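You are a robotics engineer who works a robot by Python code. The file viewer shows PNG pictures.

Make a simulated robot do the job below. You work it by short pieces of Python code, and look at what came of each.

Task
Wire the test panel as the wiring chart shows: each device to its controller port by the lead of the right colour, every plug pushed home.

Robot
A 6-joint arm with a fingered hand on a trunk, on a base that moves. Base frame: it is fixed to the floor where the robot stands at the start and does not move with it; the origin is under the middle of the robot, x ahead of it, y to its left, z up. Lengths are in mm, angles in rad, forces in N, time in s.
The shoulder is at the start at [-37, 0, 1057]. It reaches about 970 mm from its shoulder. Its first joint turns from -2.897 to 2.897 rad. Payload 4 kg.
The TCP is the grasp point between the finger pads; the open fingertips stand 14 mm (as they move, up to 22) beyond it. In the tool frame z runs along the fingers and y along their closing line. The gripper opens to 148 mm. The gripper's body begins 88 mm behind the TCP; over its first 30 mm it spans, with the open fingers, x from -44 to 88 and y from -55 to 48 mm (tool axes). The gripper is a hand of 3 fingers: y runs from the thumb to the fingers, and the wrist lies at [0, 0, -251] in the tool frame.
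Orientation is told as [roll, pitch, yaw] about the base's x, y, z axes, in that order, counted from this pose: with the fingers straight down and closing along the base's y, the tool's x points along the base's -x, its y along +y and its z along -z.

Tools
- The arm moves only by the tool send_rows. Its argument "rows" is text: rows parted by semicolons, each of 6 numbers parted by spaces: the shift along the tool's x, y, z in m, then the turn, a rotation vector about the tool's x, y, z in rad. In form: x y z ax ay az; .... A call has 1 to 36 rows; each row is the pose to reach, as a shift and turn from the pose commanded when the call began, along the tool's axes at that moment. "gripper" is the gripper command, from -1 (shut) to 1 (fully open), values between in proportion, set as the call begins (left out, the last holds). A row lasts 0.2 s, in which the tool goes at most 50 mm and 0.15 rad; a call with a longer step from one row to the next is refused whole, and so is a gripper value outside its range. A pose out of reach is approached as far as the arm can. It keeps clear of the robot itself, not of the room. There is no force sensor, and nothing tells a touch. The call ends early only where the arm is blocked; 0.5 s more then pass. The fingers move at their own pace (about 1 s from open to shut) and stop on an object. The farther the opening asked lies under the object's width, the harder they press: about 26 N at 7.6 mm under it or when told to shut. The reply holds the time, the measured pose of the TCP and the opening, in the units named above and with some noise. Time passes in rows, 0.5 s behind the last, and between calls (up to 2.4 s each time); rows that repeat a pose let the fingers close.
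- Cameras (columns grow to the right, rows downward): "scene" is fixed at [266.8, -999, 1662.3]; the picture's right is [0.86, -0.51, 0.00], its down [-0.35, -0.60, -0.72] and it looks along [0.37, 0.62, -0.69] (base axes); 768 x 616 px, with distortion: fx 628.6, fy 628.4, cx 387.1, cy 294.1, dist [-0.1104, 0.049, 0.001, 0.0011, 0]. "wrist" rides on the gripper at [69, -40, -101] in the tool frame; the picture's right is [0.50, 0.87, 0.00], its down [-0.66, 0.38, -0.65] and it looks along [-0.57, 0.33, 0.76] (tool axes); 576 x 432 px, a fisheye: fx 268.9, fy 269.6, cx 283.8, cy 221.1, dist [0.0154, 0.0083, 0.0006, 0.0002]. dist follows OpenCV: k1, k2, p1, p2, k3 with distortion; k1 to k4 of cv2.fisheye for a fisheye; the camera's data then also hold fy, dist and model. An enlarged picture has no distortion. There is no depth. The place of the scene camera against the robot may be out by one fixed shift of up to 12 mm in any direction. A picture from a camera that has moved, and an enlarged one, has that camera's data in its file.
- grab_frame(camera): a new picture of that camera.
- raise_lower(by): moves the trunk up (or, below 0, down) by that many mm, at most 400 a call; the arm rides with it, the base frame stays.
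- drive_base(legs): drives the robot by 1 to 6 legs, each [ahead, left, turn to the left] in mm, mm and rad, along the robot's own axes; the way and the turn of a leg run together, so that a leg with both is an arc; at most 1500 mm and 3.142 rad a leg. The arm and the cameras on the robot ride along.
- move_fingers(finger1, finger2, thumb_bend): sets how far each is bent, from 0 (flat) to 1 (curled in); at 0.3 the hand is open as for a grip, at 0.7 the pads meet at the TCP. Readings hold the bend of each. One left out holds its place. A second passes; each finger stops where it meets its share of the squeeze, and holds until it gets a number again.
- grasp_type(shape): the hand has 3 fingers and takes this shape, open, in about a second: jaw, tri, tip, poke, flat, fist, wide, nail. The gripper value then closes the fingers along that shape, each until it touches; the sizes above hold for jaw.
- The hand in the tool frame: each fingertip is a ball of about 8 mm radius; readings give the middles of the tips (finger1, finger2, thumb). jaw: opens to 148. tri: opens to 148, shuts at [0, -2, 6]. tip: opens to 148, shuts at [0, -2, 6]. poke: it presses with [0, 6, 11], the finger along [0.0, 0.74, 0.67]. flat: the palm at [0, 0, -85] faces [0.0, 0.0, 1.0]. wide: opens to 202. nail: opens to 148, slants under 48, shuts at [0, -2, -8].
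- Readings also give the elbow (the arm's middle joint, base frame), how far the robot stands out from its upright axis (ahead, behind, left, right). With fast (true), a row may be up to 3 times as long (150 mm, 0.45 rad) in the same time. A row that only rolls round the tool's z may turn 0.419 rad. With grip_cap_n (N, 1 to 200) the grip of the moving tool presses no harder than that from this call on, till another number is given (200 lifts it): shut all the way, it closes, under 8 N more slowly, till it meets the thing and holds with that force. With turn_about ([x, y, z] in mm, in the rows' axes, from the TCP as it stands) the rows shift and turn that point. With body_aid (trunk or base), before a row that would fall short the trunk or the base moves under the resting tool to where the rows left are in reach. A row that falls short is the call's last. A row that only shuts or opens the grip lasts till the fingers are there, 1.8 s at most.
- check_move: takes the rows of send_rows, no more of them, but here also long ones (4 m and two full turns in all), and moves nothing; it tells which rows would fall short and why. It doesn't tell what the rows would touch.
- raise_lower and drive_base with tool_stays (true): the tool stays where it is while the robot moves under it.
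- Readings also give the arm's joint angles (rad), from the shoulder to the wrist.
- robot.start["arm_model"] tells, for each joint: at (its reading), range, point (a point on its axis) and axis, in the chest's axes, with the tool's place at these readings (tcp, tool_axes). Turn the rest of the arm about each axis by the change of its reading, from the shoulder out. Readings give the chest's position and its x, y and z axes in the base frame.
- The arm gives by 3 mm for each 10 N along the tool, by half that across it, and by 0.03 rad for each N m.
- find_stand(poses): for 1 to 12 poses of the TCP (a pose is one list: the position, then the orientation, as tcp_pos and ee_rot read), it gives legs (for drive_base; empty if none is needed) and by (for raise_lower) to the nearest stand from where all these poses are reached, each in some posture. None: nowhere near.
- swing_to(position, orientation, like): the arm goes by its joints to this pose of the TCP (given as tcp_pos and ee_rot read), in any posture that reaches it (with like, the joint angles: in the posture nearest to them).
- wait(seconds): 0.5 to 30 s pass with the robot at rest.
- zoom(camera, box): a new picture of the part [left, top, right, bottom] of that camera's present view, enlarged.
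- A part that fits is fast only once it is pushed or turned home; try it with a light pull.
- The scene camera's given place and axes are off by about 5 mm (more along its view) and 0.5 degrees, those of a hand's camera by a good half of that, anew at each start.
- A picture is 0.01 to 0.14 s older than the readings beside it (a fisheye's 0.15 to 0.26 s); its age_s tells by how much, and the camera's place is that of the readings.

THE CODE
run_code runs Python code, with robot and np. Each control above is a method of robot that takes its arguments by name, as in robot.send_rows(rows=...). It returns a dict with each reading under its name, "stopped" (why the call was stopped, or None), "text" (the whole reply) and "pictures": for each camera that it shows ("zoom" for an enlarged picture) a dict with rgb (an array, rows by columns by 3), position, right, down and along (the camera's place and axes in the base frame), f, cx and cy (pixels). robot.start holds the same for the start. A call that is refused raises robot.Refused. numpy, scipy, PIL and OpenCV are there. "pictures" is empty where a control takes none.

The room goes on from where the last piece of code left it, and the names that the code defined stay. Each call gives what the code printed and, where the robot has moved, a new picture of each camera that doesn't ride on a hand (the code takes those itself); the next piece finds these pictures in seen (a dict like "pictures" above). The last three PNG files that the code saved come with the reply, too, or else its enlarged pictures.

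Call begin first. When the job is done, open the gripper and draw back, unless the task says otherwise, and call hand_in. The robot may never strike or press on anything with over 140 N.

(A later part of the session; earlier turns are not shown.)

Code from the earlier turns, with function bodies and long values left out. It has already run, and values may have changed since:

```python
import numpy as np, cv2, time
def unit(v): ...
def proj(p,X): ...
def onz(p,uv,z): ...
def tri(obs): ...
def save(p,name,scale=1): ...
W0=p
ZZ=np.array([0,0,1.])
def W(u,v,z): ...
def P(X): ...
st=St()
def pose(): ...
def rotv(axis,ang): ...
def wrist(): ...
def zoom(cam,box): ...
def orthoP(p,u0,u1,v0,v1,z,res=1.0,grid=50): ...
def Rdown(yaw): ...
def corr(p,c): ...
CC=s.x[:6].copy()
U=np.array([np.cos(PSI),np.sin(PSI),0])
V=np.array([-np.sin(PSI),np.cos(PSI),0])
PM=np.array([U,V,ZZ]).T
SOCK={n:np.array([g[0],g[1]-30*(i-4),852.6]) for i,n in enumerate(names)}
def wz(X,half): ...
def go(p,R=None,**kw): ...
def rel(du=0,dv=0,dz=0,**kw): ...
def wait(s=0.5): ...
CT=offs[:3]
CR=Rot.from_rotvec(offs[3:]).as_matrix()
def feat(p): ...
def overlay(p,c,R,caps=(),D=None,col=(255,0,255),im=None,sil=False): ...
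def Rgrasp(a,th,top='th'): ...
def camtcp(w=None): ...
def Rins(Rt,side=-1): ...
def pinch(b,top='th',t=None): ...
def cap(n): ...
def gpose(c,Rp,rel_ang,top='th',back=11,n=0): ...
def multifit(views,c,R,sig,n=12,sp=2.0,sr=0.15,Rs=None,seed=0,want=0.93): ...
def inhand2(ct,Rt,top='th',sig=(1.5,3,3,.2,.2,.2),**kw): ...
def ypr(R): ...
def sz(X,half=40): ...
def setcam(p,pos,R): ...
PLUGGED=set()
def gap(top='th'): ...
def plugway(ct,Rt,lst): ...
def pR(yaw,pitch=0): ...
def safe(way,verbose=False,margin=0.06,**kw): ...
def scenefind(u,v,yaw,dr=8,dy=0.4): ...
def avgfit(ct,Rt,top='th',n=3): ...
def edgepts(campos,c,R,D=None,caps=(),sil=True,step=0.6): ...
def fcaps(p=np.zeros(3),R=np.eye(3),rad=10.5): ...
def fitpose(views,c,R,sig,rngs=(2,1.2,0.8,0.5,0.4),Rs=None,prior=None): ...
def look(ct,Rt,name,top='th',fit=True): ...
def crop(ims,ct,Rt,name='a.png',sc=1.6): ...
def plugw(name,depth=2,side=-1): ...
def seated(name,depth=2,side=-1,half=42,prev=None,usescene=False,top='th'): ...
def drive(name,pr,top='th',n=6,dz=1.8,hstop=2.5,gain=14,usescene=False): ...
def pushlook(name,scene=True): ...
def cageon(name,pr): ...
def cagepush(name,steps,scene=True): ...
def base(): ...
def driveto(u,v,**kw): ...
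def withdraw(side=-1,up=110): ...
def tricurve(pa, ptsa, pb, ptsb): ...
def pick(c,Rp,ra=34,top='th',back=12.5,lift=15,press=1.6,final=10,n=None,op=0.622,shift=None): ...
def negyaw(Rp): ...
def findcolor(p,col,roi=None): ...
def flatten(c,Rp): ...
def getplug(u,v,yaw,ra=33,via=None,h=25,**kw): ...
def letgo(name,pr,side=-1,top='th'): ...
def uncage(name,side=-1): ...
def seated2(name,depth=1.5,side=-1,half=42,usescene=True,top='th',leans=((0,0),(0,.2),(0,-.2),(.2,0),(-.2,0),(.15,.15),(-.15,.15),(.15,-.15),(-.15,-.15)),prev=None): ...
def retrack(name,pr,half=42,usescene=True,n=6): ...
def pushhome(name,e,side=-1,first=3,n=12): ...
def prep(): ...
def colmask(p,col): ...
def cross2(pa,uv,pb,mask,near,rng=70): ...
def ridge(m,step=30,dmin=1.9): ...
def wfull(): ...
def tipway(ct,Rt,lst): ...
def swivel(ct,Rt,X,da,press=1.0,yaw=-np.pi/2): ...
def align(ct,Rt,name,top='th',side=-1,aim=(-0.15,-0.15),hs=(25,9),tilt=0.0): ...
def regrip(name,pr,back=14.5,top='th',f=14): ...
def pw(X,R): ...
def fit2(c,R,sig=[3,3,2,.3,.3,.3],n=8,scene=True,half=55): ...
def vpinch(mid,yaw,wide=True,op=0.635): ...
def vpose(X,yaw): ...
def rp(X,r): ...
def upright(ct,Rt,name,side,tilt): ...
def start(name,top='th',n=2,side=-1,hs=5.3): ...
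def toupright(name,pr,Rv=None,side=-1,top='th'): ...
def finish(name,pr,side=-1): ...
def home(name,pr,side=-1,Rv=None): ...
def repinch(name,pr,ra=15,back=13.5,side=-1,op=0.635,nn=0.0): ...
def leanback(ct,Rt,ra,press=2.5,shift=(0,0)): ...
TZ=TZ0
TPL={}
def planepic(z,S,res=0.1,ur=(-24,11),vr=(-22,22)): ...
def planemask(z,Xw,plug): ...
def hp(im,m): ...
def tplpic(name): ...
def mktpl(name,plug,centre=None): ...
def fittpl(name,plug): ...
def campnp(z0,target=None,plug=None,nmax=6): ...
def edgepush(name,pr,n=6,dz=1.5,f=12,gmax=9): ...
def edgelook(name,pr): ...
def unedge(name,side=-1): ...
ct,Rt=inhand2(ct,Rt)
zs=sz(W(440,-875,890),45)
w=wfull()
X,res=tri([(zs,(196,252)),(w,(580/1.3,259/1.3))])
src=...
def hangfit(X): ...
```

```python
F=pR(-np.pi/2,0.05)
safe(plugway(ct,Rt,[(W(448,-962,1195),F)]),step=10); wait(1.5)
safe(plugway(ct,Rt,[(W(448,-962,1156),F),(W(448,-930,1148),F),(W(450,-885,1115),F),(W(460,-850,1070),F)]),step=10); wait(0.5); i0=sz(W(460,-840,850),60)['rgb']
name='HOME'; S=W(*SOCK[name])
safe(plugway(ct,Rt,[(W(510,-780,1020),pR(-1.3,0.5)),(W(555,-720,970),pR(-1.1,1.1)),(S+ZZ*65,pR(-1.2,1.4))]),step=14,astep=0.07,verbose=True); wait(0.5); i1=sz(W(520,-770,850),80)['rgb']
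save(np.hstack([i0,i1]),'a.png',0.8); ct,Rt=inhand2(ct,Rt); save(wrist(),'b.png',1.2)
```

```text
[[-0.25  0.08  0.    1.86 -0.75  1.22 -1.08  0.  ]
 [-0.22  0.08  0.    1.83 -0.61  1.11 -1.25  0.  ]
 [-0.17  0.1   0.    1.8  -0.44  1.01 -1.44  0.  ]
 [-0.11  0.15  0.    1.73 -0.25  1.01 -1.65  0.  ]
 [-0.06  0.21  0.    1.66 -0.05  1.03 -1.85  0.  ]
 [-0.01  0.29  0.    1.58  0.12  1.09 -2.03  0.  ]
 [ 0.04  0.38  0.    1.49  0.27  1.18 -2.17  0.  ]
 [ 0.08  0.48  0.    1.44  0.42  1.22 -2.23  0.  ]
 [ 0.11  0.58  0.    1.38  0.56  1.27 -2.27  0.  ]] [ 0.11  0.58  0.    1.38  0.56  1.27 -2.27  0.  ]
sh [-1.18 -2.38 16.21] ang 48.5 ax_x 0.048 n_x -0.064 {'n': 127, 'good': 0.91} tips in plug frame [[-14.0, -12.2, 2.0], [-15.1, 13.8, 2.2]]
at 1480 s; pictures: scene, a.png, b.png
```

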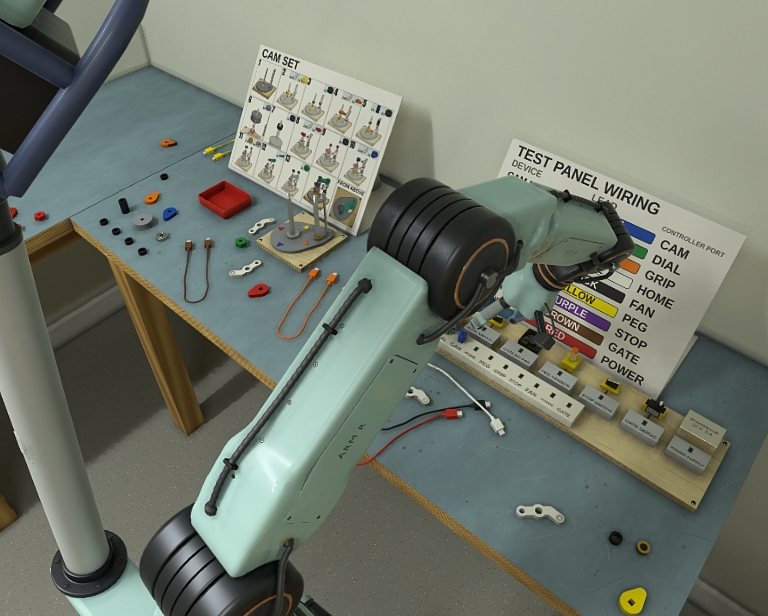

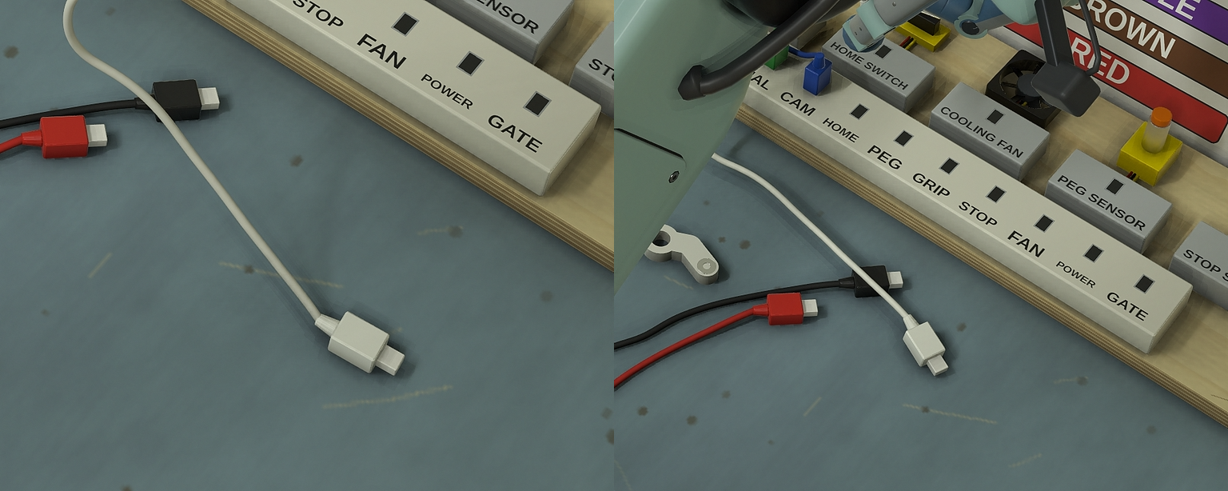

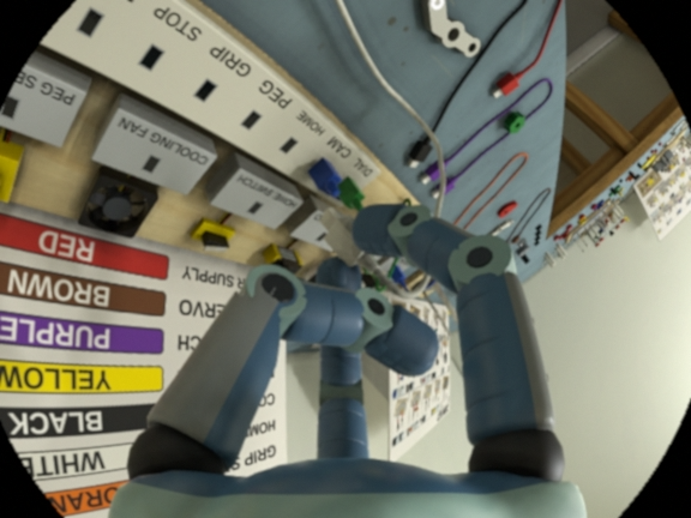

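```python
src='''
def align(ct,Rt,name,top='th',side=-1,aim=None,hs=(25,9),tilt=None,want=41):
    S=W(*SOCK[name]); ims=[]; st.tpl=None; aim=aim or (0.1*side,0.15*side)
    ang=lambda Rt: np.degrees(np.arctan2(-Rt[1,0],Rt[2,0]))
    TL=lambda Rt: float(np.clip(np.radians(ang(Rt)-want),0,0.2)) if tilt is None else tilt
    RI=lambda Rt: rotv(U,side*TL(Rt))@Rins(Rt,side)
    for h in hs:
        Ri=RI(Rt); tip=ct+8*Rt[:,0]
        safe([(S+ZZ*h-Ri@tip,Ri)],step=12,astep=0.06,free=(h>10)); wait(0.5)
        if h>10: ct,Rt=inhand2(ct,Rt,top,sig=(1,2,2,.15,.1,.1))
        ct,Rt=avgfit(ct,Rt,top)
    mktpl(name,(ct,Rt)); st.tpl=name; st.tilt=tl=TL(Rt)
    ct,Rt=look(ct,Rt,name,top,fit=False)
    dR=RI(Rt)@st.Rm.T; tip=ct+8*Rt[:,0]; p0,R0_=st.cmd; R1=dR@R0_
    go(p0+R0_@tip-R1@tip+W(aim[0]-st.d[0],aim[1]-st.d[1],4-st.d[2]),R1); wait(0.5); ct,Rt=look(ct,Rt,name,top)
    for h in (2.3+2*tl,1.3+2*tl):
        rel((aim[0]-st.d[0])*0.8,(aim[1]-st.d[1])*0.8,h-st.d[2]); wait(0.5); ct,Rt=look(ct,Rt,name,top)
    ims.append(st.im)
    rel((aim[0]-st.d[0])*0.7,(aim[1]-st.d[1])*0.7,-0.2-st.d[2]); wait(0.5); look(ct,Rt,name,top,fit=False); ims.append(st.im)
    rel(0,0,-1.3); wait(0.5); look(ct,Rt,name,top,fit=False); ims.append(st.im)
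    crop(ims,ct,Rt); print('tilt',round(tl,2))
    return ct,Rt
'''
open('lib23.py','a').write(src); exec(src)
ct,Rt=align(ct,Rt,name); save(st.im,'b.png')
```

```text
sh [-1.2  -2.5  16.13] ang 49.0 ax_x 0.048 n_x -0.05 {'n': 131, 'good': 0.93} tips in plug frame [[-14.0, -12.2, 2.1], [-15.1, 13.8, 2.0]]
avgfit [-1.16 -2.53 16.07] sd [0.03 0.02 0.05] {'n': 131, 'good': 0.94} tips in plug frame [[-14.0, -12.1, 2.1], [-15.1, 13.9, 1.9]]
avgfit [-1.27 -2.18 16.46] sd [0.02 0.01 0.04] {'n': 130, 'good': 0.92} tips in plug frame [[-14.2, -12.1, 2.3], [-15.0, 13.9, 2.0]]
tip [-1.76  1.83  9.29] diff [-1.96  1.13  0.36] lean [ 0.009 -0.116] tw -0.004 moved [0.06 0.05 0.05] 0.87 pnp 5 0.02 (True, 0.95)
tip [0.4  0.31 4.01] diff [-1.46  1.59  0.36] lean [ 0.001 -0.114] tw 0.003 moved [0.09 0.07 0.07] 0.83 pnp 5 0.03 (True, 0.94)
tip [-0.39 -0.38  2.96] diff [-1.85  1.27  0.79] lean [ 0.001 -0.115] tw 0.003 moved [0.04 0.04 0.08] 0.81 pnp 5 0.02 (True, 0.95)
tip [0.41 0.29 1.36] diff [-1.28  1.75  0.63] lean [ 0.001 -0.116] tw 0.002 moved [0.04 0.06 0.1 ] 0.79 pnp 5 0.02 (True, 0.96)
tip [-0.3 -0.2  0.1] diff [-1.63  1.57  0.92] lean [ 0.001 -0.114] tw 0.003 moved [0.32 0.25 0.24] 0.75 pnp 5 0.03 (True, 0.97)
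tip [-0.31 -0.5  -1.13] diff [-1.64  1.28  1.  ] lean [ 0.    -0.114] tw 0.003 moved [0.49 0.57 0.71] 0.76 pnp 5 0.01 (True, 0.98)
tilt 0.11
at 1489 s; pictures: scene, a.png, b.png
```

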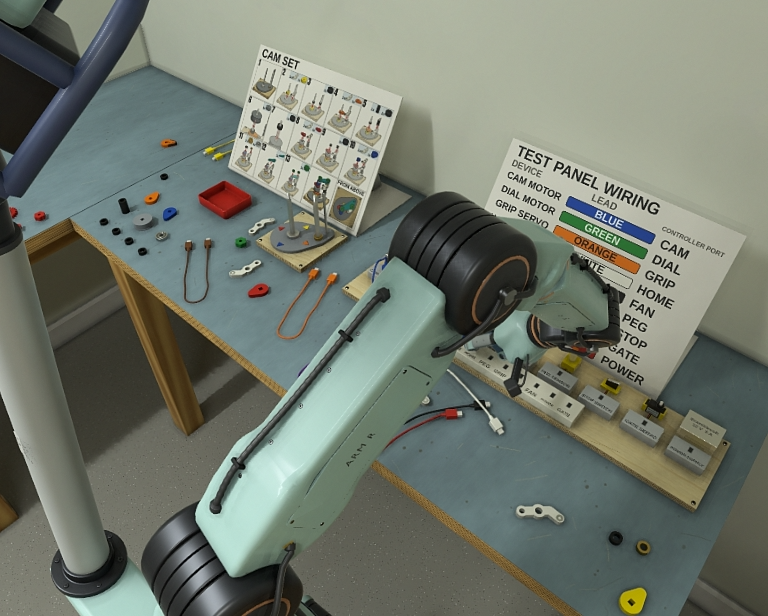

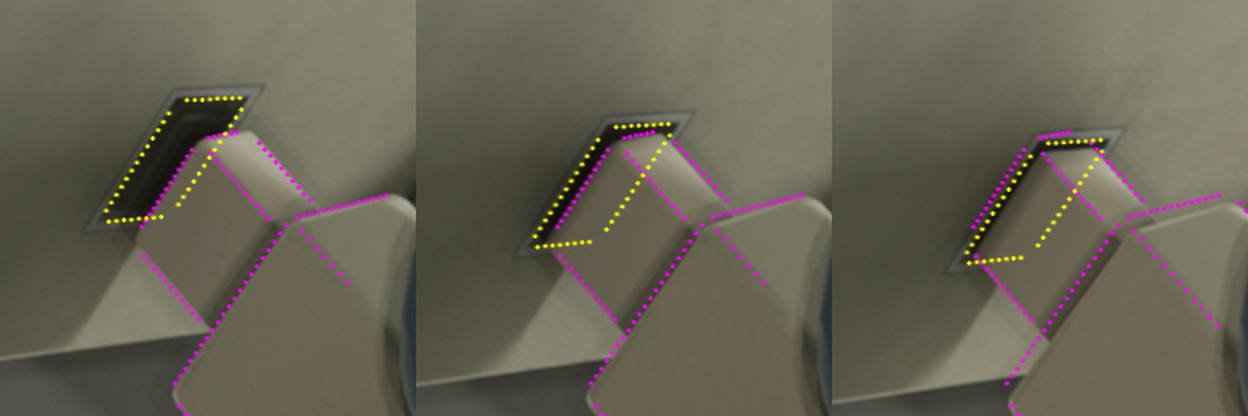

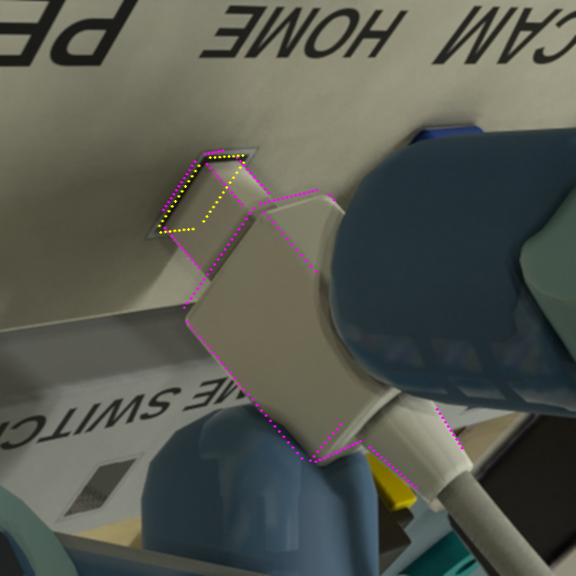

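```python
ct,Rt=upright(ct,Rt,name,-1,st.tilt)
p,R=camtcp(); pr=(p+R@ct,R@Rt); pr=edgelook(name,pr); i0=st.im
cap(16); pinch(0.76); wait(0.5)
for i in range(4):
    l=st.lean; rel(np.clip(l[0]*16,-1.5,1.5),np.clip(l[1]*16,-1.5,1.5),-1.3 if np.abs(l).max()<0.1 else 0,step=2); wait(0.5); pr=edgelook(name,pr)
save(np.hstack([i0,st.im]),'a.png',0.9)
```

```text
tip [-0.35 -0.86 -0.67] diff [-1.69  1.02  0.55] lean [-0.005 -0.074] tw -0.002 moved [1.41 1.24 1.04] 0.73 pnp 5 0.02 (True, 0.98)
tip [-0.03 -0.41 -0.83] diff [-1.32  1.46  0.79] lean [-0.014 -0.033] tw -0.01 moved [0.79 0.55 0.28] 0.79 pnp 5 0.03 (True, 0.95)
HOME sh [0.9 1.  6.7] lean [-0.01 -0.  ] tw -0.03 0.83 cone [ 1.2  1.1 31.7] tips [[-13.3, -0.5, 21.2], [14.2, -2.2, 21.1], [-3.9, -15.5, 68.4]]
   h 7.3 tips/plug [[-14.4, -14.3, 2.0], [-14.6, 13.2, 2.8]] give [-1.3  1.5  0.8]
HOME sh [ 0.  -1.1  6.8] lean [0.081 0.165] tw 0.05 0.87 cone [-2.  -5.3 31.4] tips [[-12.6, -6.1, 18.9], [12.8, -3.2, 20.0], [-5.1, -15.7, 67.0]]
   h 7.0 tips/plug [[-13.7, -11.7, 2.3], [-12.3, 13.8, 0.4]] give [-1.2  1.   1.4]
HOME sh [ 0.3 -0.3  6.4] lean [0.014 0.061] tw 0.07 0.94 cone [-0.  -1.9 31.4] tips [[-12.2, -4.6, 19.1], [13.4, -2.9, 19.3], [-4.7, -14.1, 67.2]]
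   h 6.6 tips/plug [[-13.1, -12.5, 2.5], [-12.9, 13.1, 2.6]] give [-2.   1.1  1.6]
HOME sh [0.6 0.1 6.2] lean [-0.013  0.022] tw 0.04 0.89 cone [ 1.  -0.4 31.2] tips [[-12.3, -2.0, 18.5], [13.9, -2.1, 18.7], [-4.1, -13.4, 66.6]]
   h 6.5 tips/plug [[-12.1, -13.1, 1.3], [-12.7, 13.0, 2.5]] give [-1.8  0.8  2.3]
HOME sh [1.  1.4 4.7] lean [-0.082 -0.29 ] tw 0.03 0.83 cone [ 3.   8.7 28.5] tips [[-11.7, -2.4, 17.3], [12.1, -2.8, 16.1], [-4.3, -12.2, 64.1]]
   h 4.9 tips/plug [[-9.9, -13.7, 6.9], [-10.5, 10.1, 7.7]] give [-1.7  1.6  1.1]
at 1498 s; pictures: scene, b.png, a.png
```

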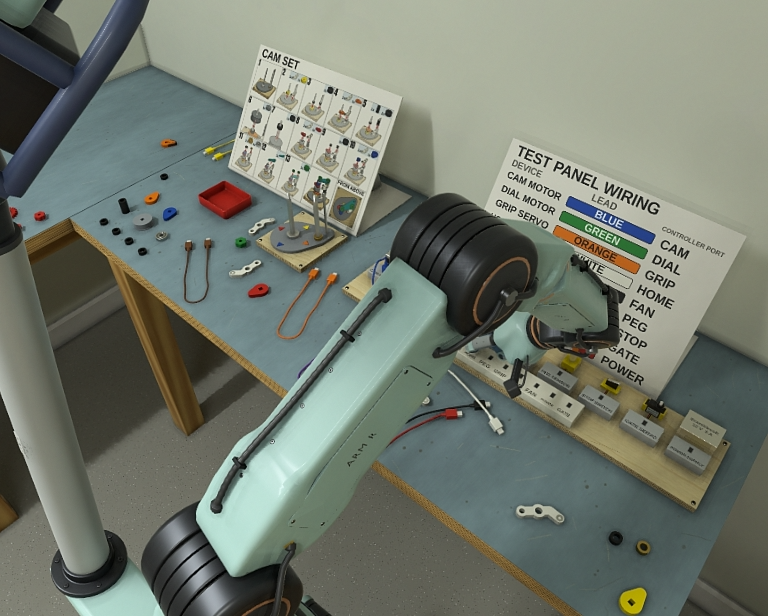

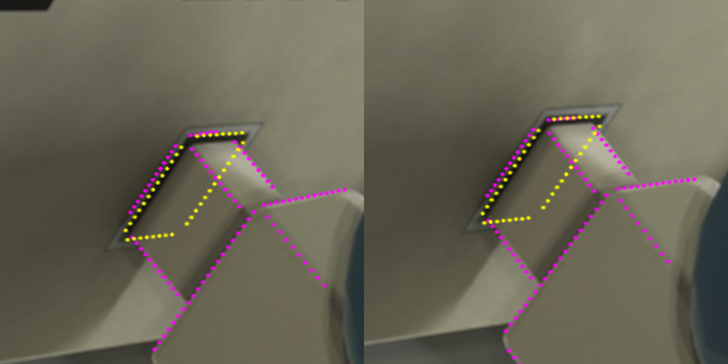

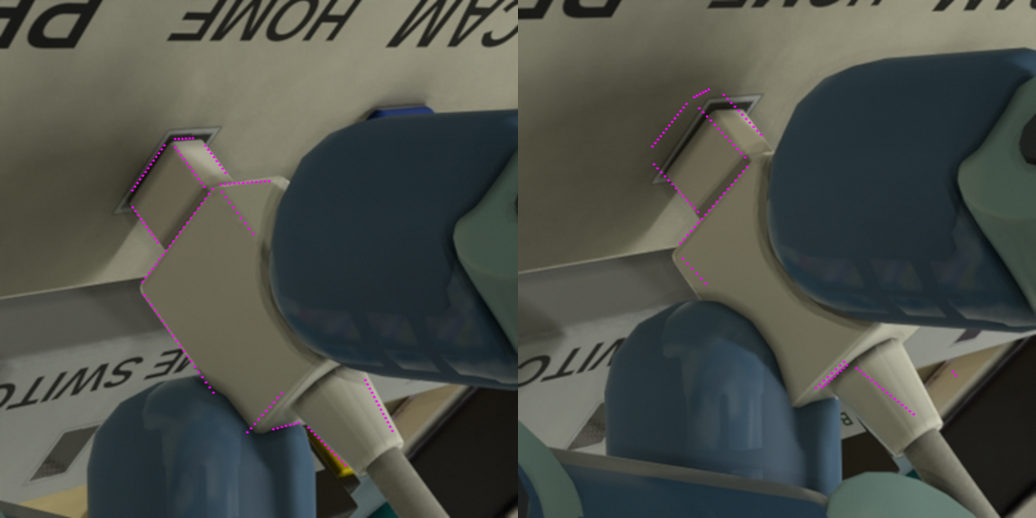

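```python
src='''
def slotpose(S,x,side=-1):
    lu,lv,d,tw,du,dv=x; a=unit(W(lu,lv,-np.sqrt(max(0.2,1-lu*lu-lv*lv)))); n=side*V*np.cos(tw)+U*np.sin(tw); n=unit(n-a*(a@n)); R=np.array([a,np.cross(n,a),n]).T
    return S+W(du,dv,-0.7)-a*(8-d+0.7),R
def slotfit(name,x0=None,side=-1,wide=False,quiet=False):
    S=W(*SOCK[name]); z=wz(S+ZZ*14,44); PLUGGED.add(name); pos,Rc=campnp(z,nmax=4); z=setcam(z,pos,Rc); p,R=camtcp(z); caps=fcaps(p,R,10.3)
    x0=np.array([0,0,1.5,0,0,0.]) if x0 is None else np.array(x0,float); F=feat(z); G={}
    for s in (5,2.2):
        B=cv2.GaussianBlur(F,(0,0),s); G[s]=np.concatenate([cv2.Sobel(B,cv2.CV_32F,1,0)/8,cv2.Sobel(B,cv2.CV_32F,0,1)/8],2)*s
    def pts(x):
        c,Rp=slotpose(S,x,side); X,Dd,N,I=edgepts(pos,c,Rp,caps=caps,sil=False,step=0.9); k=(c+X@Rp.T)[:,2]>S[2]+1.0
        return X[k],Dd[k],I[k]
    def score(xs,E,s):
        X,Dd,I=E; out=[]; Q=[]
        for x in xs: c,Rp=slotpose(S,x,side); Q.append(np.vstack([c+X@Rp.T,c+(X+Dd)@Rp.T]))
        Q=np.array(Q); uv=proj(z,Q.reshape(-1,3)).reshape(len(xs),2,len(X),2); t=uv[:,1]-uv[:,0]; t/=np.linalg.norm(t,axis=2,keepdims=True); uv=uv[:,0].astype(np.float32)
        gx=cv2.remap(np.ascontiguousarray(G[s][...,:4]),uv[...,0],uv[...,1],cv2.INTER_LINEAR); gy=cv2.remap(np.ascontiguousarray(G[s][...,4:]),uv[...,0],uv[...,1],cv2.INTER_LINEAR)
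        gn=np.linalg.norm(gx*t[...,1:]-gy*t[...,:1],axis=2); gt=np.linalg.norm(gx*t[...,:1]+gy*t[...,1:],axis=2); g=np.maximum(0,gn-gt)
        return (g/(g+0.05)).mean(1)
    E=pts(x0); r=0.48 if wide else 0.16; dd=np.arange(0,8.6,0.6) if wide else np.clip(x0[2]+np.arange(-1.8,3.1,0.6),-0.3,8.6)
    xs=np.array([[x0[0]+a,x0[1]+b,d,x0[3]*0.5,0,0] for a in np.arange(-r*0.67,r*0.68,0.04) for b in np.arange(-r,r+0.01,0.04) for d in dd])
    sc=np.concatenate([score(xs[i:i+2000],E,5) for i in range(0,len(xs),2000)]); cands=[]
    for j in np.argsort(-sc)[:200]:
        if all(np.abs((xs[j]-y)[:3]/[.09,.09,1.3]).max()>1 for y in cands): cands.append(xs[j])
        if len(cands)>=3: break
    rg=np.random.default_rng(0); best=None; pen=lambda xs: 0.004*((xs[:,4]/0.45)**2+(xs[:,5]/0.45)**2+(xs[:,3]/0.09)**2)
    for x in cands:
        E=pts(x); sg=np.array([.025,.025,.4,.05,.3,.3])
        for it in range(7):
            xs=x+rg.normal(size=(160,6))*sg; s=score(xs,E,5 if it<2 else 2.2)-pen(xs); top=xs[np.argsort(-s)[:16]]; x=top.mean(0); sg=0.55*sg+0.45*top.std(0)
        s=score(x[None],E,2.2)[0]-pen(x[None])[0]
        if best is None or s>best[0]: best=(s,x)
    s,x=best; c,Rp=slotpose(S,x,side); st.x=x; st.sc=s; st.lean=x[:2]; st.h=(c-S)[2]; st.give=P(p-st.cmd[0]); st.ptool=(p,R); st.z=z
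    st.im=overlay(z,c,Rp,caps); st.Tp=((np.array([p+R@t for t in np.array(st.r['fingertips'])])-c)@Rp)[:2]; st.pin=st.Tp.mean(0)
    if not quiet: print(name,'h',round(st.h,1),'lean',x[:2].round(2),'tw',round(x[3],2),'off',x[4:].round(1),'sc',round(s,2),'pin',st.pin.round(1),'gap',round(gap(),1),'give',st.give.round(1),'pnp',st.pnp['n'])
    return c,Rp
'''
open('lib24.py','w').write(src); exec(src)
t=time.time(); pr=slotfit(name,wide=True); print(time.time()-t); i0=st.im; t=time.time(); pr=slotfit(name,st.x); print(time.time()-t); save(np.hstack([i0,st.im]),'a.png')
```

```text
HOME h 6.2 lean [-0.08 -0.08] tw -0.07 off [ 0.1 -0.1] sc 0.53 pin [-10.1  -1.    4. ] gap 23.8 give [-1.7  1.6  1.1] pnp 5
20.80985188484192
HOME h 6.5 lean [-0.03 -0.01] tw -0.07 off [0.2 0.1] sc 0.52 pin [-10.1  -0.3   2.9] gap 23.8 give [-1.7  1.6  1.1] pnp 5
15.87058162689209
at 1498 s; pictures: a.png
```

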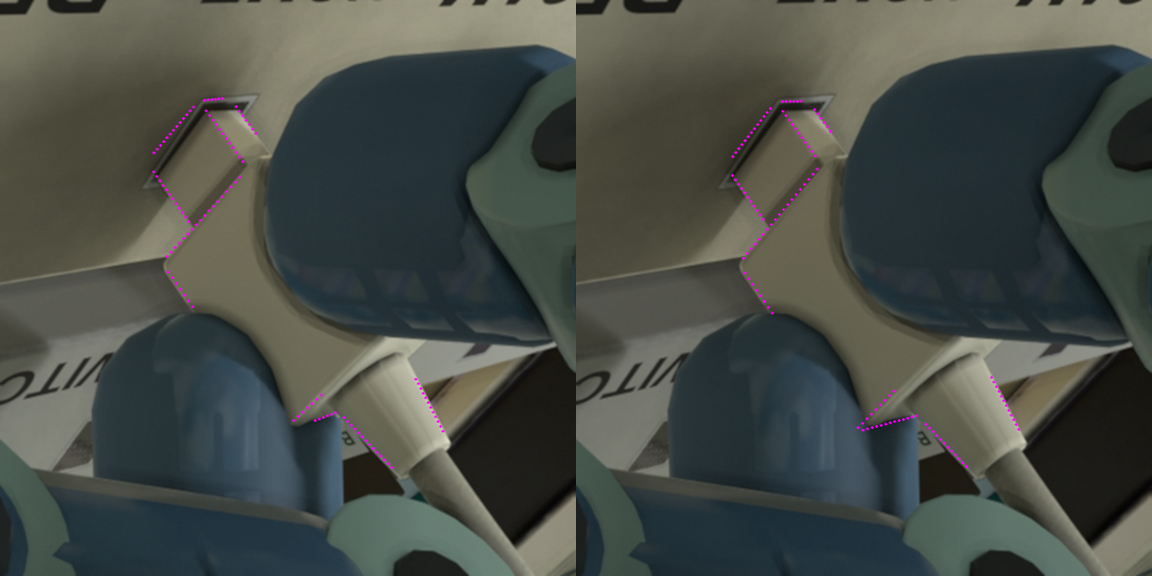

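```python
src='''
def toedge(name,pr,side=-1,b=22.4):
    g=st.give[2]; pin=st.pin.copy(); rel(0,0,max(0,g-0.9),step=2); cap(10); pinch(0.652)
    rel(0,-side*(pin[2]+0.5),b+pin[0]-0.3,step=3); wait(0.5); pr=slotfit(name,None,side,wide=True); ims=[st.im]
    for it in range(2):
        p,R=st.ptool; c,Rp=pr; d=c+Rp@np.array([-b,0,0.8])-(p+R@np.array([0,4.6,4.3])); print('   move',P(d).round(1))
        if np.linalg.norm(d)<1.2: break
        if np.abs(st.lean).max()>0.45 or st.sc<0.35: save(np.hstack(ims),'a.png'); raise RuntimeError('check the plug')
        go(st.cmd[0]+d,step=2); wait(0.5)
        if np.linalg.norm(d)<2.5: break
        pr=slotfit(name,st.x,side)
    cap(6); pinch(0.76); wait(0.5); pr=slotfit(name,st.x,side); ims.append(st.im); save(np.hstack(ims),'a.png',0.8); return pr
def edgepush(name,pr,side=-1,n=14,dz=1.7,gmax=8.5):
    ims=[]; hs=[]
    for i in range(5):
        l=st.lean
        if np.abs(l).max()<0.05: break
        rel(np.clip(l[0]*26,-1.5,1.5),np.clip(l[1]*26,-2.5,2.5),0.1,step=1.5); wait(0.5); pr=slotfit(name,st.x*[.5,.5,1,1,1,1],side)
    ims.append(st.im)
    if np.abs(st.lean).max()>0.12 or st.pin[0]>-19: save(st.im,'a.png'); raise RuntimeError('check the plug')
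    cap(13); pinch(0.76); wait(0.5); pr=slotfit(name,st.x,side)
    for i in range(n):
        l=st.lean if st.h>1.5 else np.zeros(2)
        rel(np.clip(l[0]*16,-1.5,1.5),np.clip(l[1]*16,-1.5,1.5),-dz if np.abs(l).max()<0.09 else 0,step=2); wait(0.5); pr=slotfit(name,st.x*[.6,.6,1,1,1,1],side); hs.append(st.h)
        if i==2: ims.append(st.im)
        if st.pin[0]>-17 or np.abs(st.lean).max()>0.25 or st.sc<0.3: save(st.im,'a.png'); raise RuntimeError('check the plug')
        if st.give[2]>gmax or (st.h<0.7 and len(hs)>1 and hs[-2]<0.9): break
    ims.append(st.im); save(np.hstack(ims),'a.png',0.7); return pr
'''
open('lib24.py','a').write(src); exec(src)
st.pin=np.array([-10.1,0,3.4]); pr=toedge(name,pr)
```

```text
HOME h 7.6 lean [-0.02  0.02] tw -0.08 off [ 0.  -0.2] sc 0.5 pin [-21.5  -2.2  -6.8] gap 29.3 give [-1.5  1.4 -0.2] pnp 5
   move [ 1.7 -3.6  2.5]
HOME h 7.0 lean [-0.08 -0.01] tw -0.07 off [ 0.2 -0.1] sc 0.52 pin [-25.2  -1.8  -1.8] gap 29.3 give [-1.1  1.2  0.2] pnp 5
   move [ 1.5  1.5 -1. ]
HOME h 7.3 lean [-0.02  0.09] tw -0.06 off [ 0.3 -0.3] sc 0.55 pin [-23.2   0.4  -2.2] gap 20.7 give [-1.4  0.7  0.6] pnp 5
at 1507 s; pictures: scene, a.png
```

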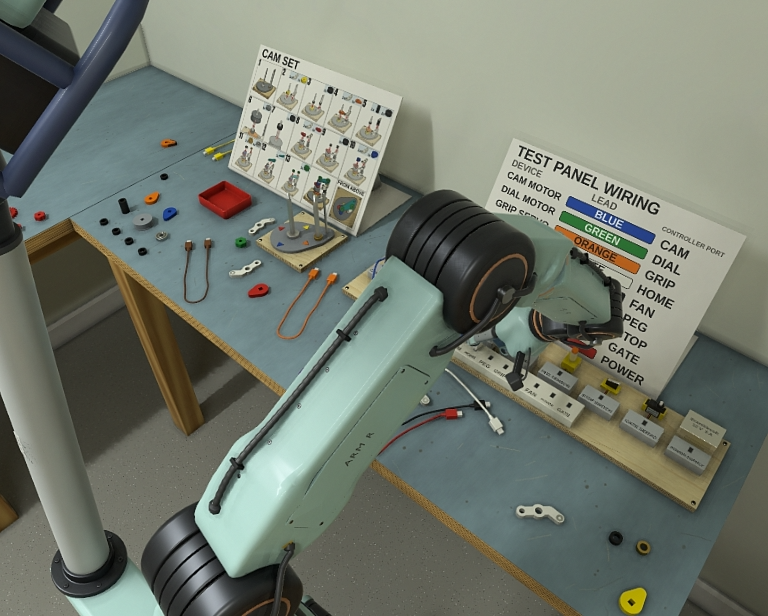

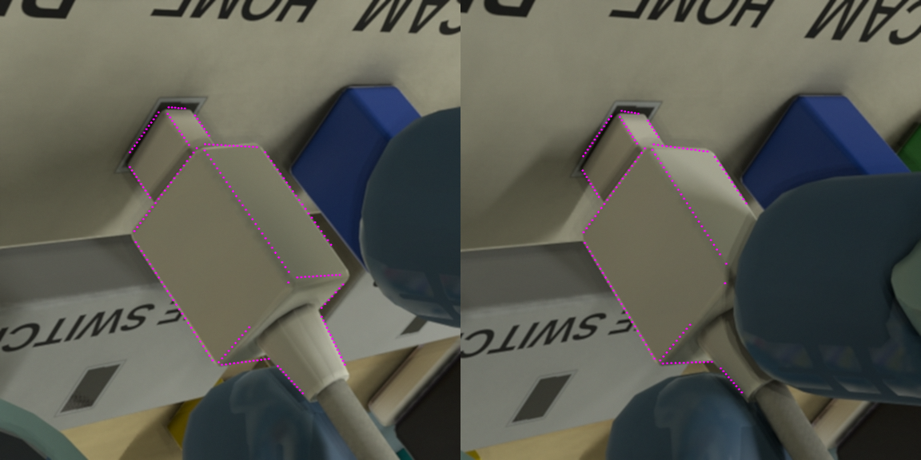

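```python
t=time.time(); pr=edgepush(name,pr); print(time.time()-t)
```

```text
HOME h 7.0 lean [-0.06 -0.02] tw -0.05 off [ 0.1 -0.4] sc 0.56 pin [-23.9  -0.5  -1.2] gap 20.7 give [-0.9  0.6  0.8] pnp 5
HOME h 7.6 lean [0.03 0.02] tw -0.04 off [ 0.2 -0.3] sc 0.57 pin [-23.4   0.1  -1.9] gap 21.6 give [-1.1  1.1  1. ] pnp 5
HOME h 7.4 lean [0.02 0.01] tw -0.1 off [ 0.3 -0.4] sc 0.58 pin [-23.7   0.4  -1.1] gap 19.1 give [-1.1  1.1  1.3] pnp 5
HOME h 7.2 lean [0.05 0.03] tw -0.11 off [ 0.4 -0.3] sc 0.55 pin [-22.9   0.7  -2.2] gap 17.6 give [-1.9  0.8  2.2] pnp 5
HOME h 6.2 lean [-0.03 -0.1 ] tw -0.13 off [ 0.3 -0.3] sc 0.58 pin [-23.   -0.4   1.2] gap 17.6 give [-1.7  1.   2.9] pnp 5
HOME h 6.8 lean [0.02 0.01] tw -0.13 off [ 0.3 -0.3] sc 0.58 pin [-22.8   0.6  -0.9] gap 18.0 give [-1.5  1.   2.9] pnp 5
HOME h 5.9 lean [-0.02 -0.08] tw -0.13 off [ 0.1 -0.2] sc 0.56 pin [-23.1  -0.2   1.6] gap 18.1 give [-1.8  0.8  3.8] pnp 5
HOME h 6.6 lean [0.03 0.02] tw -0.12 off [ 0.  -0.2] sc 0.56 pin [-22.    0.7  -0.9] gap 16.8 give [-1.3  0.9  4.4] pnp 5
HOME h 6.6 lean [0.01 0.01] tw -0.11 off [-0.1 -0.1] sc 0.57 pin [-21.7   0.8  -1.5] gap 20.3 give [-1.5  0.7  5.3] pnp 5
HOME h 4.1 lean [-0.03 -0.06] tw -0.09 off [0. 0.] sc 0.59 pin [-22.   -0.4   0.5] gap 20.3 give [-1.9  0.7  4.8] pnp 5
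HOME h 1.5 lean [-0.02 -0.03] tw -0.08 off [-0.  0.] sc 0.62 pin [-22.5  -0.2   0.2] gap 19.9 give [-1.9  0.8  4. ] pnp 5
HOME h 0.2 lean [-0.03 -0.04] tw -0.1 off [-0.1 -0.1] sc 0.56 pin [-22.4  -0.1   0.3] gap 19.9 give [-1.7  0.9  4.4] pnp 5
HOME h 0.6 lean [0.05 0.03] tw -0.09 off [-0.2 -0.1] sc 0.61 pin [-21.4   1.3  -1.2] gap 19.7 give [-1.8  0.7  5.8] pnp 5
310.9096598625183
at 1522 s; pictures: scene, a.png
```

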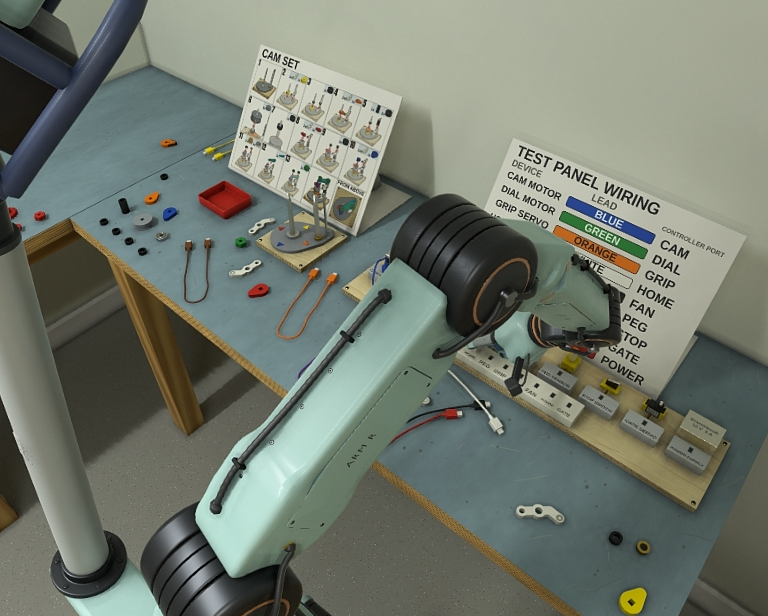

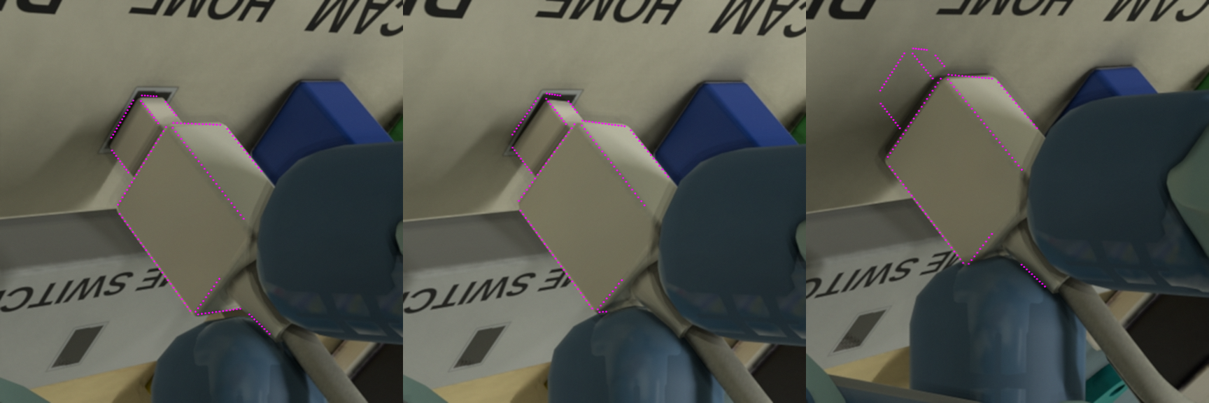

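```python
src='''
def unedge(name,side=-1):
    rel(0,0,-1.8,step=2); wait(0.5); g=P(camtcp()[0]-st.cmd[0])[2]; print('last give',round(g,1))
    rel(0,0,max(0,g-1.5),step=3); cap(20); pinch(0.64); rel(0,side*4,6,step=4); pinch(0.6); wait(0.5)
    pr=slotfit(name,[0,0,7.6,0,0,0],side); save(st.im,'b.png',0.8); return pr
'''
open('lib24.py','a').write(src); exec(src)
pr=unedge(name)
import cProfile,pstats,io
pf=cProfile.Profile(); pf.enable(); slotfit(name,st.x); pf.disable(); s=io.StringIO(); pstats.Stats(pf,stream=s).sort_stats('cumtime').print_stats(14); print(s.getvalue()[:2600])
```

```text
last give 4.7
HOME h 0.3 lean [ 0.01 -0.03] tw -0.09 off [-0.2 -0.1] sc 0.52 pin [-25.5   1.3  -1.9] gap 47.6 give [-1.6  1.5  0.6] pnp 5
HOME h 0.5 lean [ 0.02 -0.01] tw -0.09 off [-0.2 -0.1] sc 0.53 pin [-25.3   1.6  -2.4] gap 47.6 give [-1.6  1.5  0.6] pnp 5
         553330 function calls (553214 primitive calls) in 16.878 seconds

   Ordered by: cumulative time
   List reduced from 421 to 14 due to restriction <14>

   ncalls  tottime  percall  cumtime  percall filename:lineno(function)
        1    0.023    0.023   16.878   16.878 <string>:5(slotfit)
        8    0.000    0.000   15.250    1.906 solution.py:20(answered)
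       72   15.079    0.209   15.079    0.209 {built-in method select.select}
        1    0.001    0.001   11.984   11.984 <string>:31(campnp)
        6    0.000    0.000   11.464    1.911 <string>:59(zoom)
        2    0.000    0.000    7.555    3.778 code15:8(wz)
        1    0.001    0.001    3.953    3.953 <string>:26(fittpl)
        1    0.000    0.000    3.846    3.846 <string>:16(tplpic)
        2    0.000    0.000    3.795    1.897 <string>:57(wrist)
       25    0.118    0.005    1.070    0.043 <string>:13(score)
     3854    0.136    0.000    0.659    0.000 <string>:2(slotpose)
at 1528 s; pictures: scene, b.png
```

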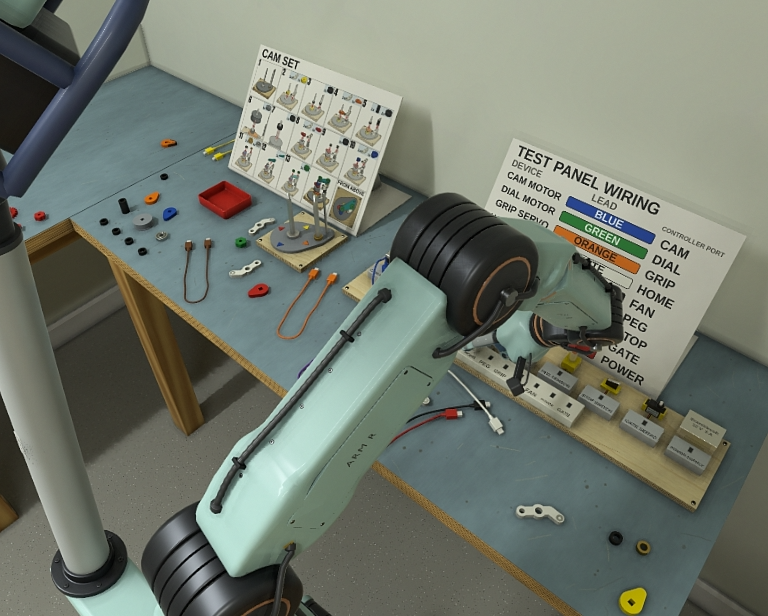

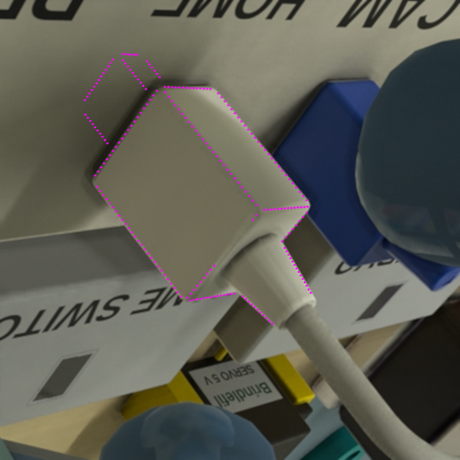

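```python
src='''
def wz(X,half=50):
    p,R=pose(); w=setcam(W0,p+R@CT,R@CR); uv=proj(w,X); half=min(half,215)
    u=np.clip(uv[0],half,576-half); v=np.clip(uv[1],half,432-half)
    return corr(zoom('wrist',[u-half,v-half,u+half,v+half]),CC)
_campnp=campnp
def campnp(z0,target=None,plug=None,nmax=6): return _campnp(z0,target,plug,min(nmax,2 if st.tpl in TPL else 4))
'''
open('lib24.py','a').write(src); exec(src)
t=time.time(); slotfit(name,st.x); print(time.time()-t)
st.tpl=None; withdraw(); safe([(W(520,-800,990),Rdown(0))],free=True)
driveto(50,-690)
zs=sz(W(573,-665,865),16); save(zs,'a.png'); save(sz(W(520,-760,850),85),'b.png')
for nm in ('DIAL','CAM','HOME'):
    c,Rp=plugw(nm,8); st.zmin=854; c2,R2,info=fitpose([(zs,[])],c,Rp,(0.15,0.15,2,.02,.02,.05),rngs=(1.5,1,0.6,0.4),Rs=PM); st.zmin=None; print(nm,P(c2-c).round(2),info)
```

```text
HOME h 0.5 lean [ 0.02 -0.01] tw -0.1 off [-0.2  0. ] sc 0.53 pin [-25.3   1.6  -2.4] gap 47.6 give [-1.8  1.5  0.6] pnp 3
9.081756591796875
base [  46.42 -688.06   -0.  ] tcp [ 522. -720.  991.] [532.0, 307.0, 357.0, 260.0]
DIAL [ 0.09 -0.16 -0.14] {'n': 80, 'good': 0.71}
CAM [ 0.1  -0.17 -0.41] {'n': 77, 'good': 0.97}
HOME [ 0.02 -0.09  0.35] {'n': 102, 'good': 0.79}
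at 1535 s; pictures: scene, a.png, b.png
```

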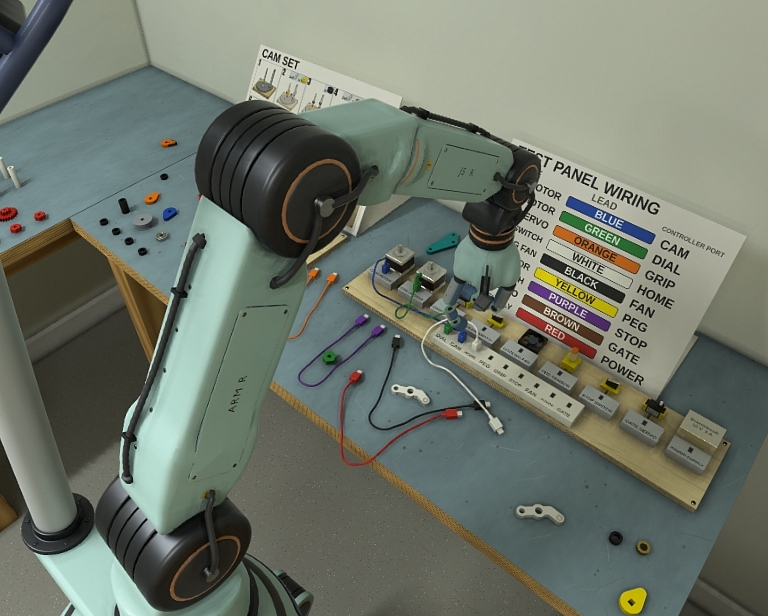

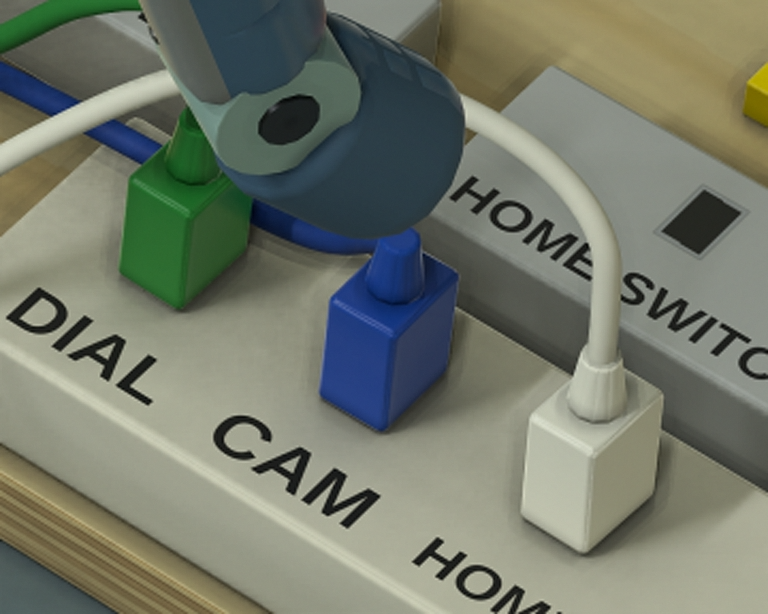

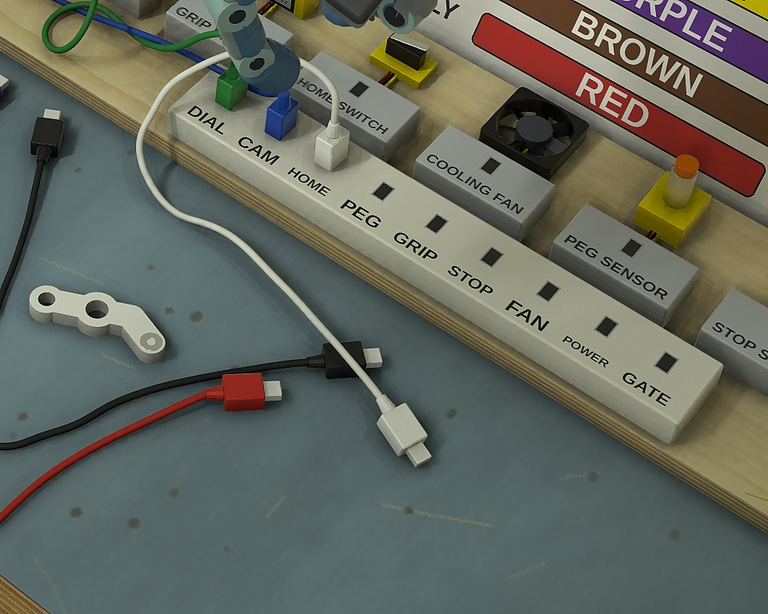

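```python
src='''
def repush(name,side=-1,ra=30,f=17,gmax=7.5):
    S=W(*SOCK[name]); c,Rp=plugw(name,8,side); R=Rp@Rgrasp(np.array([1.,0,0]),np.radians(90-ra)); p=c+Rp@np.array([-23.2,0,0.3])-R@np.array([0,4.6,4.3])
    cap(20); pinch(0.62); st.tpl=name
    safe([(p+W(0,side*22,45),R),(p+W(0,side*8,8),R)],step=14,astep=0.1); wait(0.5)
    pr=slotfit(name,[0,0,7.6,0,0,0],side); e=st.ptool[0]-st.cmd[0]; i0=st.im
    go(p-e,R,step=4); pinch(0.65); cap(6); pinch(0.76); cap(f); pinch(0.76); wait(0.5); pr=slotfit(name,st.x,side)
    for i in range(6):
        rel(0,0,-(3 if i==0 else 1.8),step=2); wait(0.5); pr=slotfit(name,st.x*[0,0,1,1,1,1],side)
        if st.give[2]>gmax or st.pin[0]>-19: break
    i1=st.im; rel(0,0,max(0,st.give[2]-1.5),step=3); cap(20); pinch(0.64); rel(0,side*4,6,step=4); pinch(0.6); wait(0.5)
    pr=slotfit(name,[0,0,7.8,0,0,0],side); save(np.hstack([i0,i1,st.im]),'a.png',0.7); st.tpl=None
def heights(names,half=16):
    for nm in names:
        zs=sz(W(*SOCK[nm])+ZZ*12,half); c,Rp=plugw(nm,8); st.zmin=854
        try: c2,R2,info=fitpose([(zs,[])],c,Rp,(0.15,0.15,2,.02,.02,.05),rngs=(1.5,1,0.6,0.4),Rs=PM)
        finally: st.zmin=None
        print(nm,P(c2-c).round(2),info); st.im=zs['rgb']
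'''
open('lib24.py','a').write(src); exec(src)
repush(name); withdraw(); safe([(W(500,-800,1000),Rdown(0))],free=True); wait(0.5); heights(['CAM','HOME']); save(st.im,'b.png',0.7)
```

```text
HOME h 0.6 lean [-0.03 -0.09] tw -0.0 off [-0.4 -0.6] sc 0.59 pin [-31.9  -2.3   3.1] gap 40.1 give [-1.9  1.  -0.4] pnp 3
HOME h -0.7 lean [-0.07 -0.02] tw -0.0 off [ 0. -0.] sc 0.55 pin [-25.9  -2.4   3.1] gap 18.7 give [-1.1  0.5  0.9] pnp 3
HOME h 0.4 lean [0.02 0.05] tw -0.0 off [-0.  -0.3] sc 0.6 pin [-23.7   0.3   0.5] gap 18.9 give [-1.3  0.3  3.7] pnp 3
HOME h 0.4 lean [0.02 0.04] tw -0.0 off [-0.1 -0.4] sc 0.59 pin [-23.7   0.2   0.9] gap 19.2 give [-1.3 -0.   5. ] pnp 3
HOME h 0.1 lean [0.02 0.04] tw 0.0 off [-0.1 -0.2] sc 0.59 pin [-23.8  -0.5   0.8] gap 17.8 give [-1.2 -0.3  6.2] pnp 3
HOME h 0.4 lean [0.02 0.05] tw 0.0 off [-0.2 -0.3] sc 0.61 pin [-23.4  -0.2   0.8] gap 17.5 give [-1.2 -0.9  7.7] pnp 3
HOME h 0.7 lean [0.04 0.06] tw 0.01 off [-0. -0.] sc 0.54 pin [-28.9   2.1  -5.3] gap 45.8 give [-1.1  1.   0. ] pnp 3
CAM [ 0.1  -0.16 -0.42] {'n': 77, 'good': 0.97}
HOME [ 0.04 -0.09  0.42] {'n': 81, 'good': 1.0}
at 1558 s; pictures: scene, a.png, b.png
```

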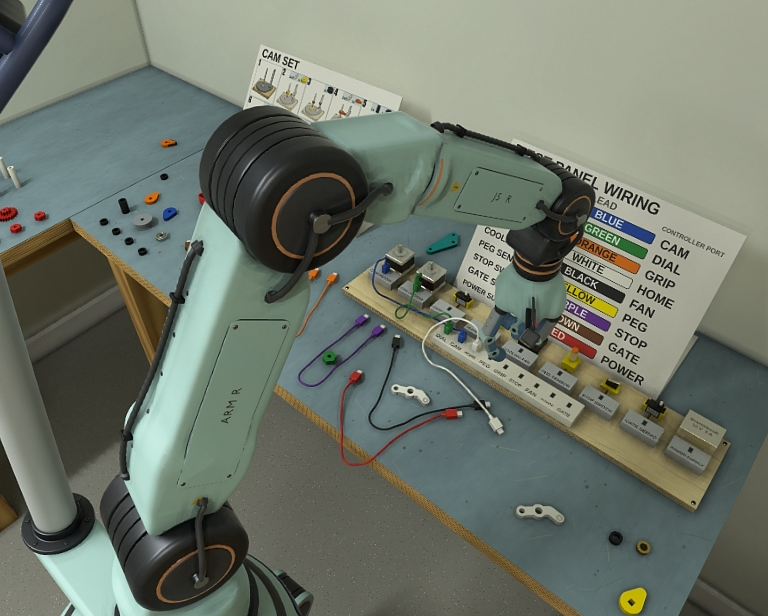

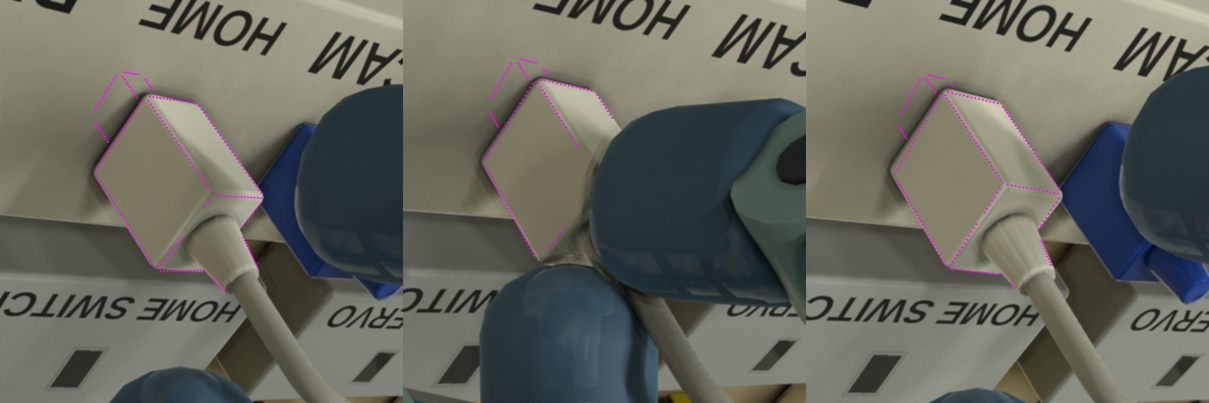

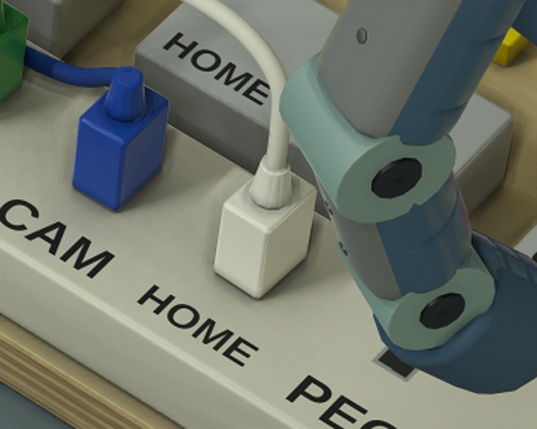

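```python
src='''
def footprint(c,Rp,ra=33,back=14,op=21,half=90,name='a.png'):
    p,R=gpose(c,Rp,ra,'th',back,3); cu,cv,_=P(p-R[:,2]*30); zs=sz(W(cu,cv,TZ),55); res=0.3
    im=orthoP(zs,cu-half,cu+half,cv-half,cv+half,TZ+5,res,20)
    for s in (-1,1):
        t=np.array([s*op,op*0.577,6]); rd=np.array([s*.866,.5,0]); h3=t+rd*11.5+[0,0,-13]; h2=h3+rd*18+[0,0,-26]
        for x,r in [(t,8.5),(h3,10.5),((h3+h2)/2,10),(h2,10.5),((h2+[s*38,22,-88])/2,10.5),(np.array([s*36,40,-88]),9)]:
            X=P(p+R@x); q=(int((cv+half-X[1])/res),int((cu+half-X[0])/res)); cv2.circle(im,q,int(r/res),(255,0,255),1); cv2.putText(im,str(int(X[2]-r-TZ)),(q[0]-8,q[1]+4),0,0.45,(255,255,255),1)
    save(im,name); return im
def plugpx(z,sh,rear):
    a=P(onz(z,sh,TZ+7)); b=P(onz(z,rear,TZ+7)); return scenefind(a[0],a[1],np.arctan2(a[1]-b[1],a[0]-b[0]))
'''
open('lib24.py','a').write(src); exec(src)
zs=sz(W(520,-760,850),85); c,Rp=plugpx(zs,(411,444),(390,408)); footprint(*flatten(c,Rp));
```

```text
scene plug [ 479.8 -808.5  826.9] [-1.898  0.241 -0.037] {'n': 164, 'good': 0.89}
at 1558 s; pictures: a.png
```

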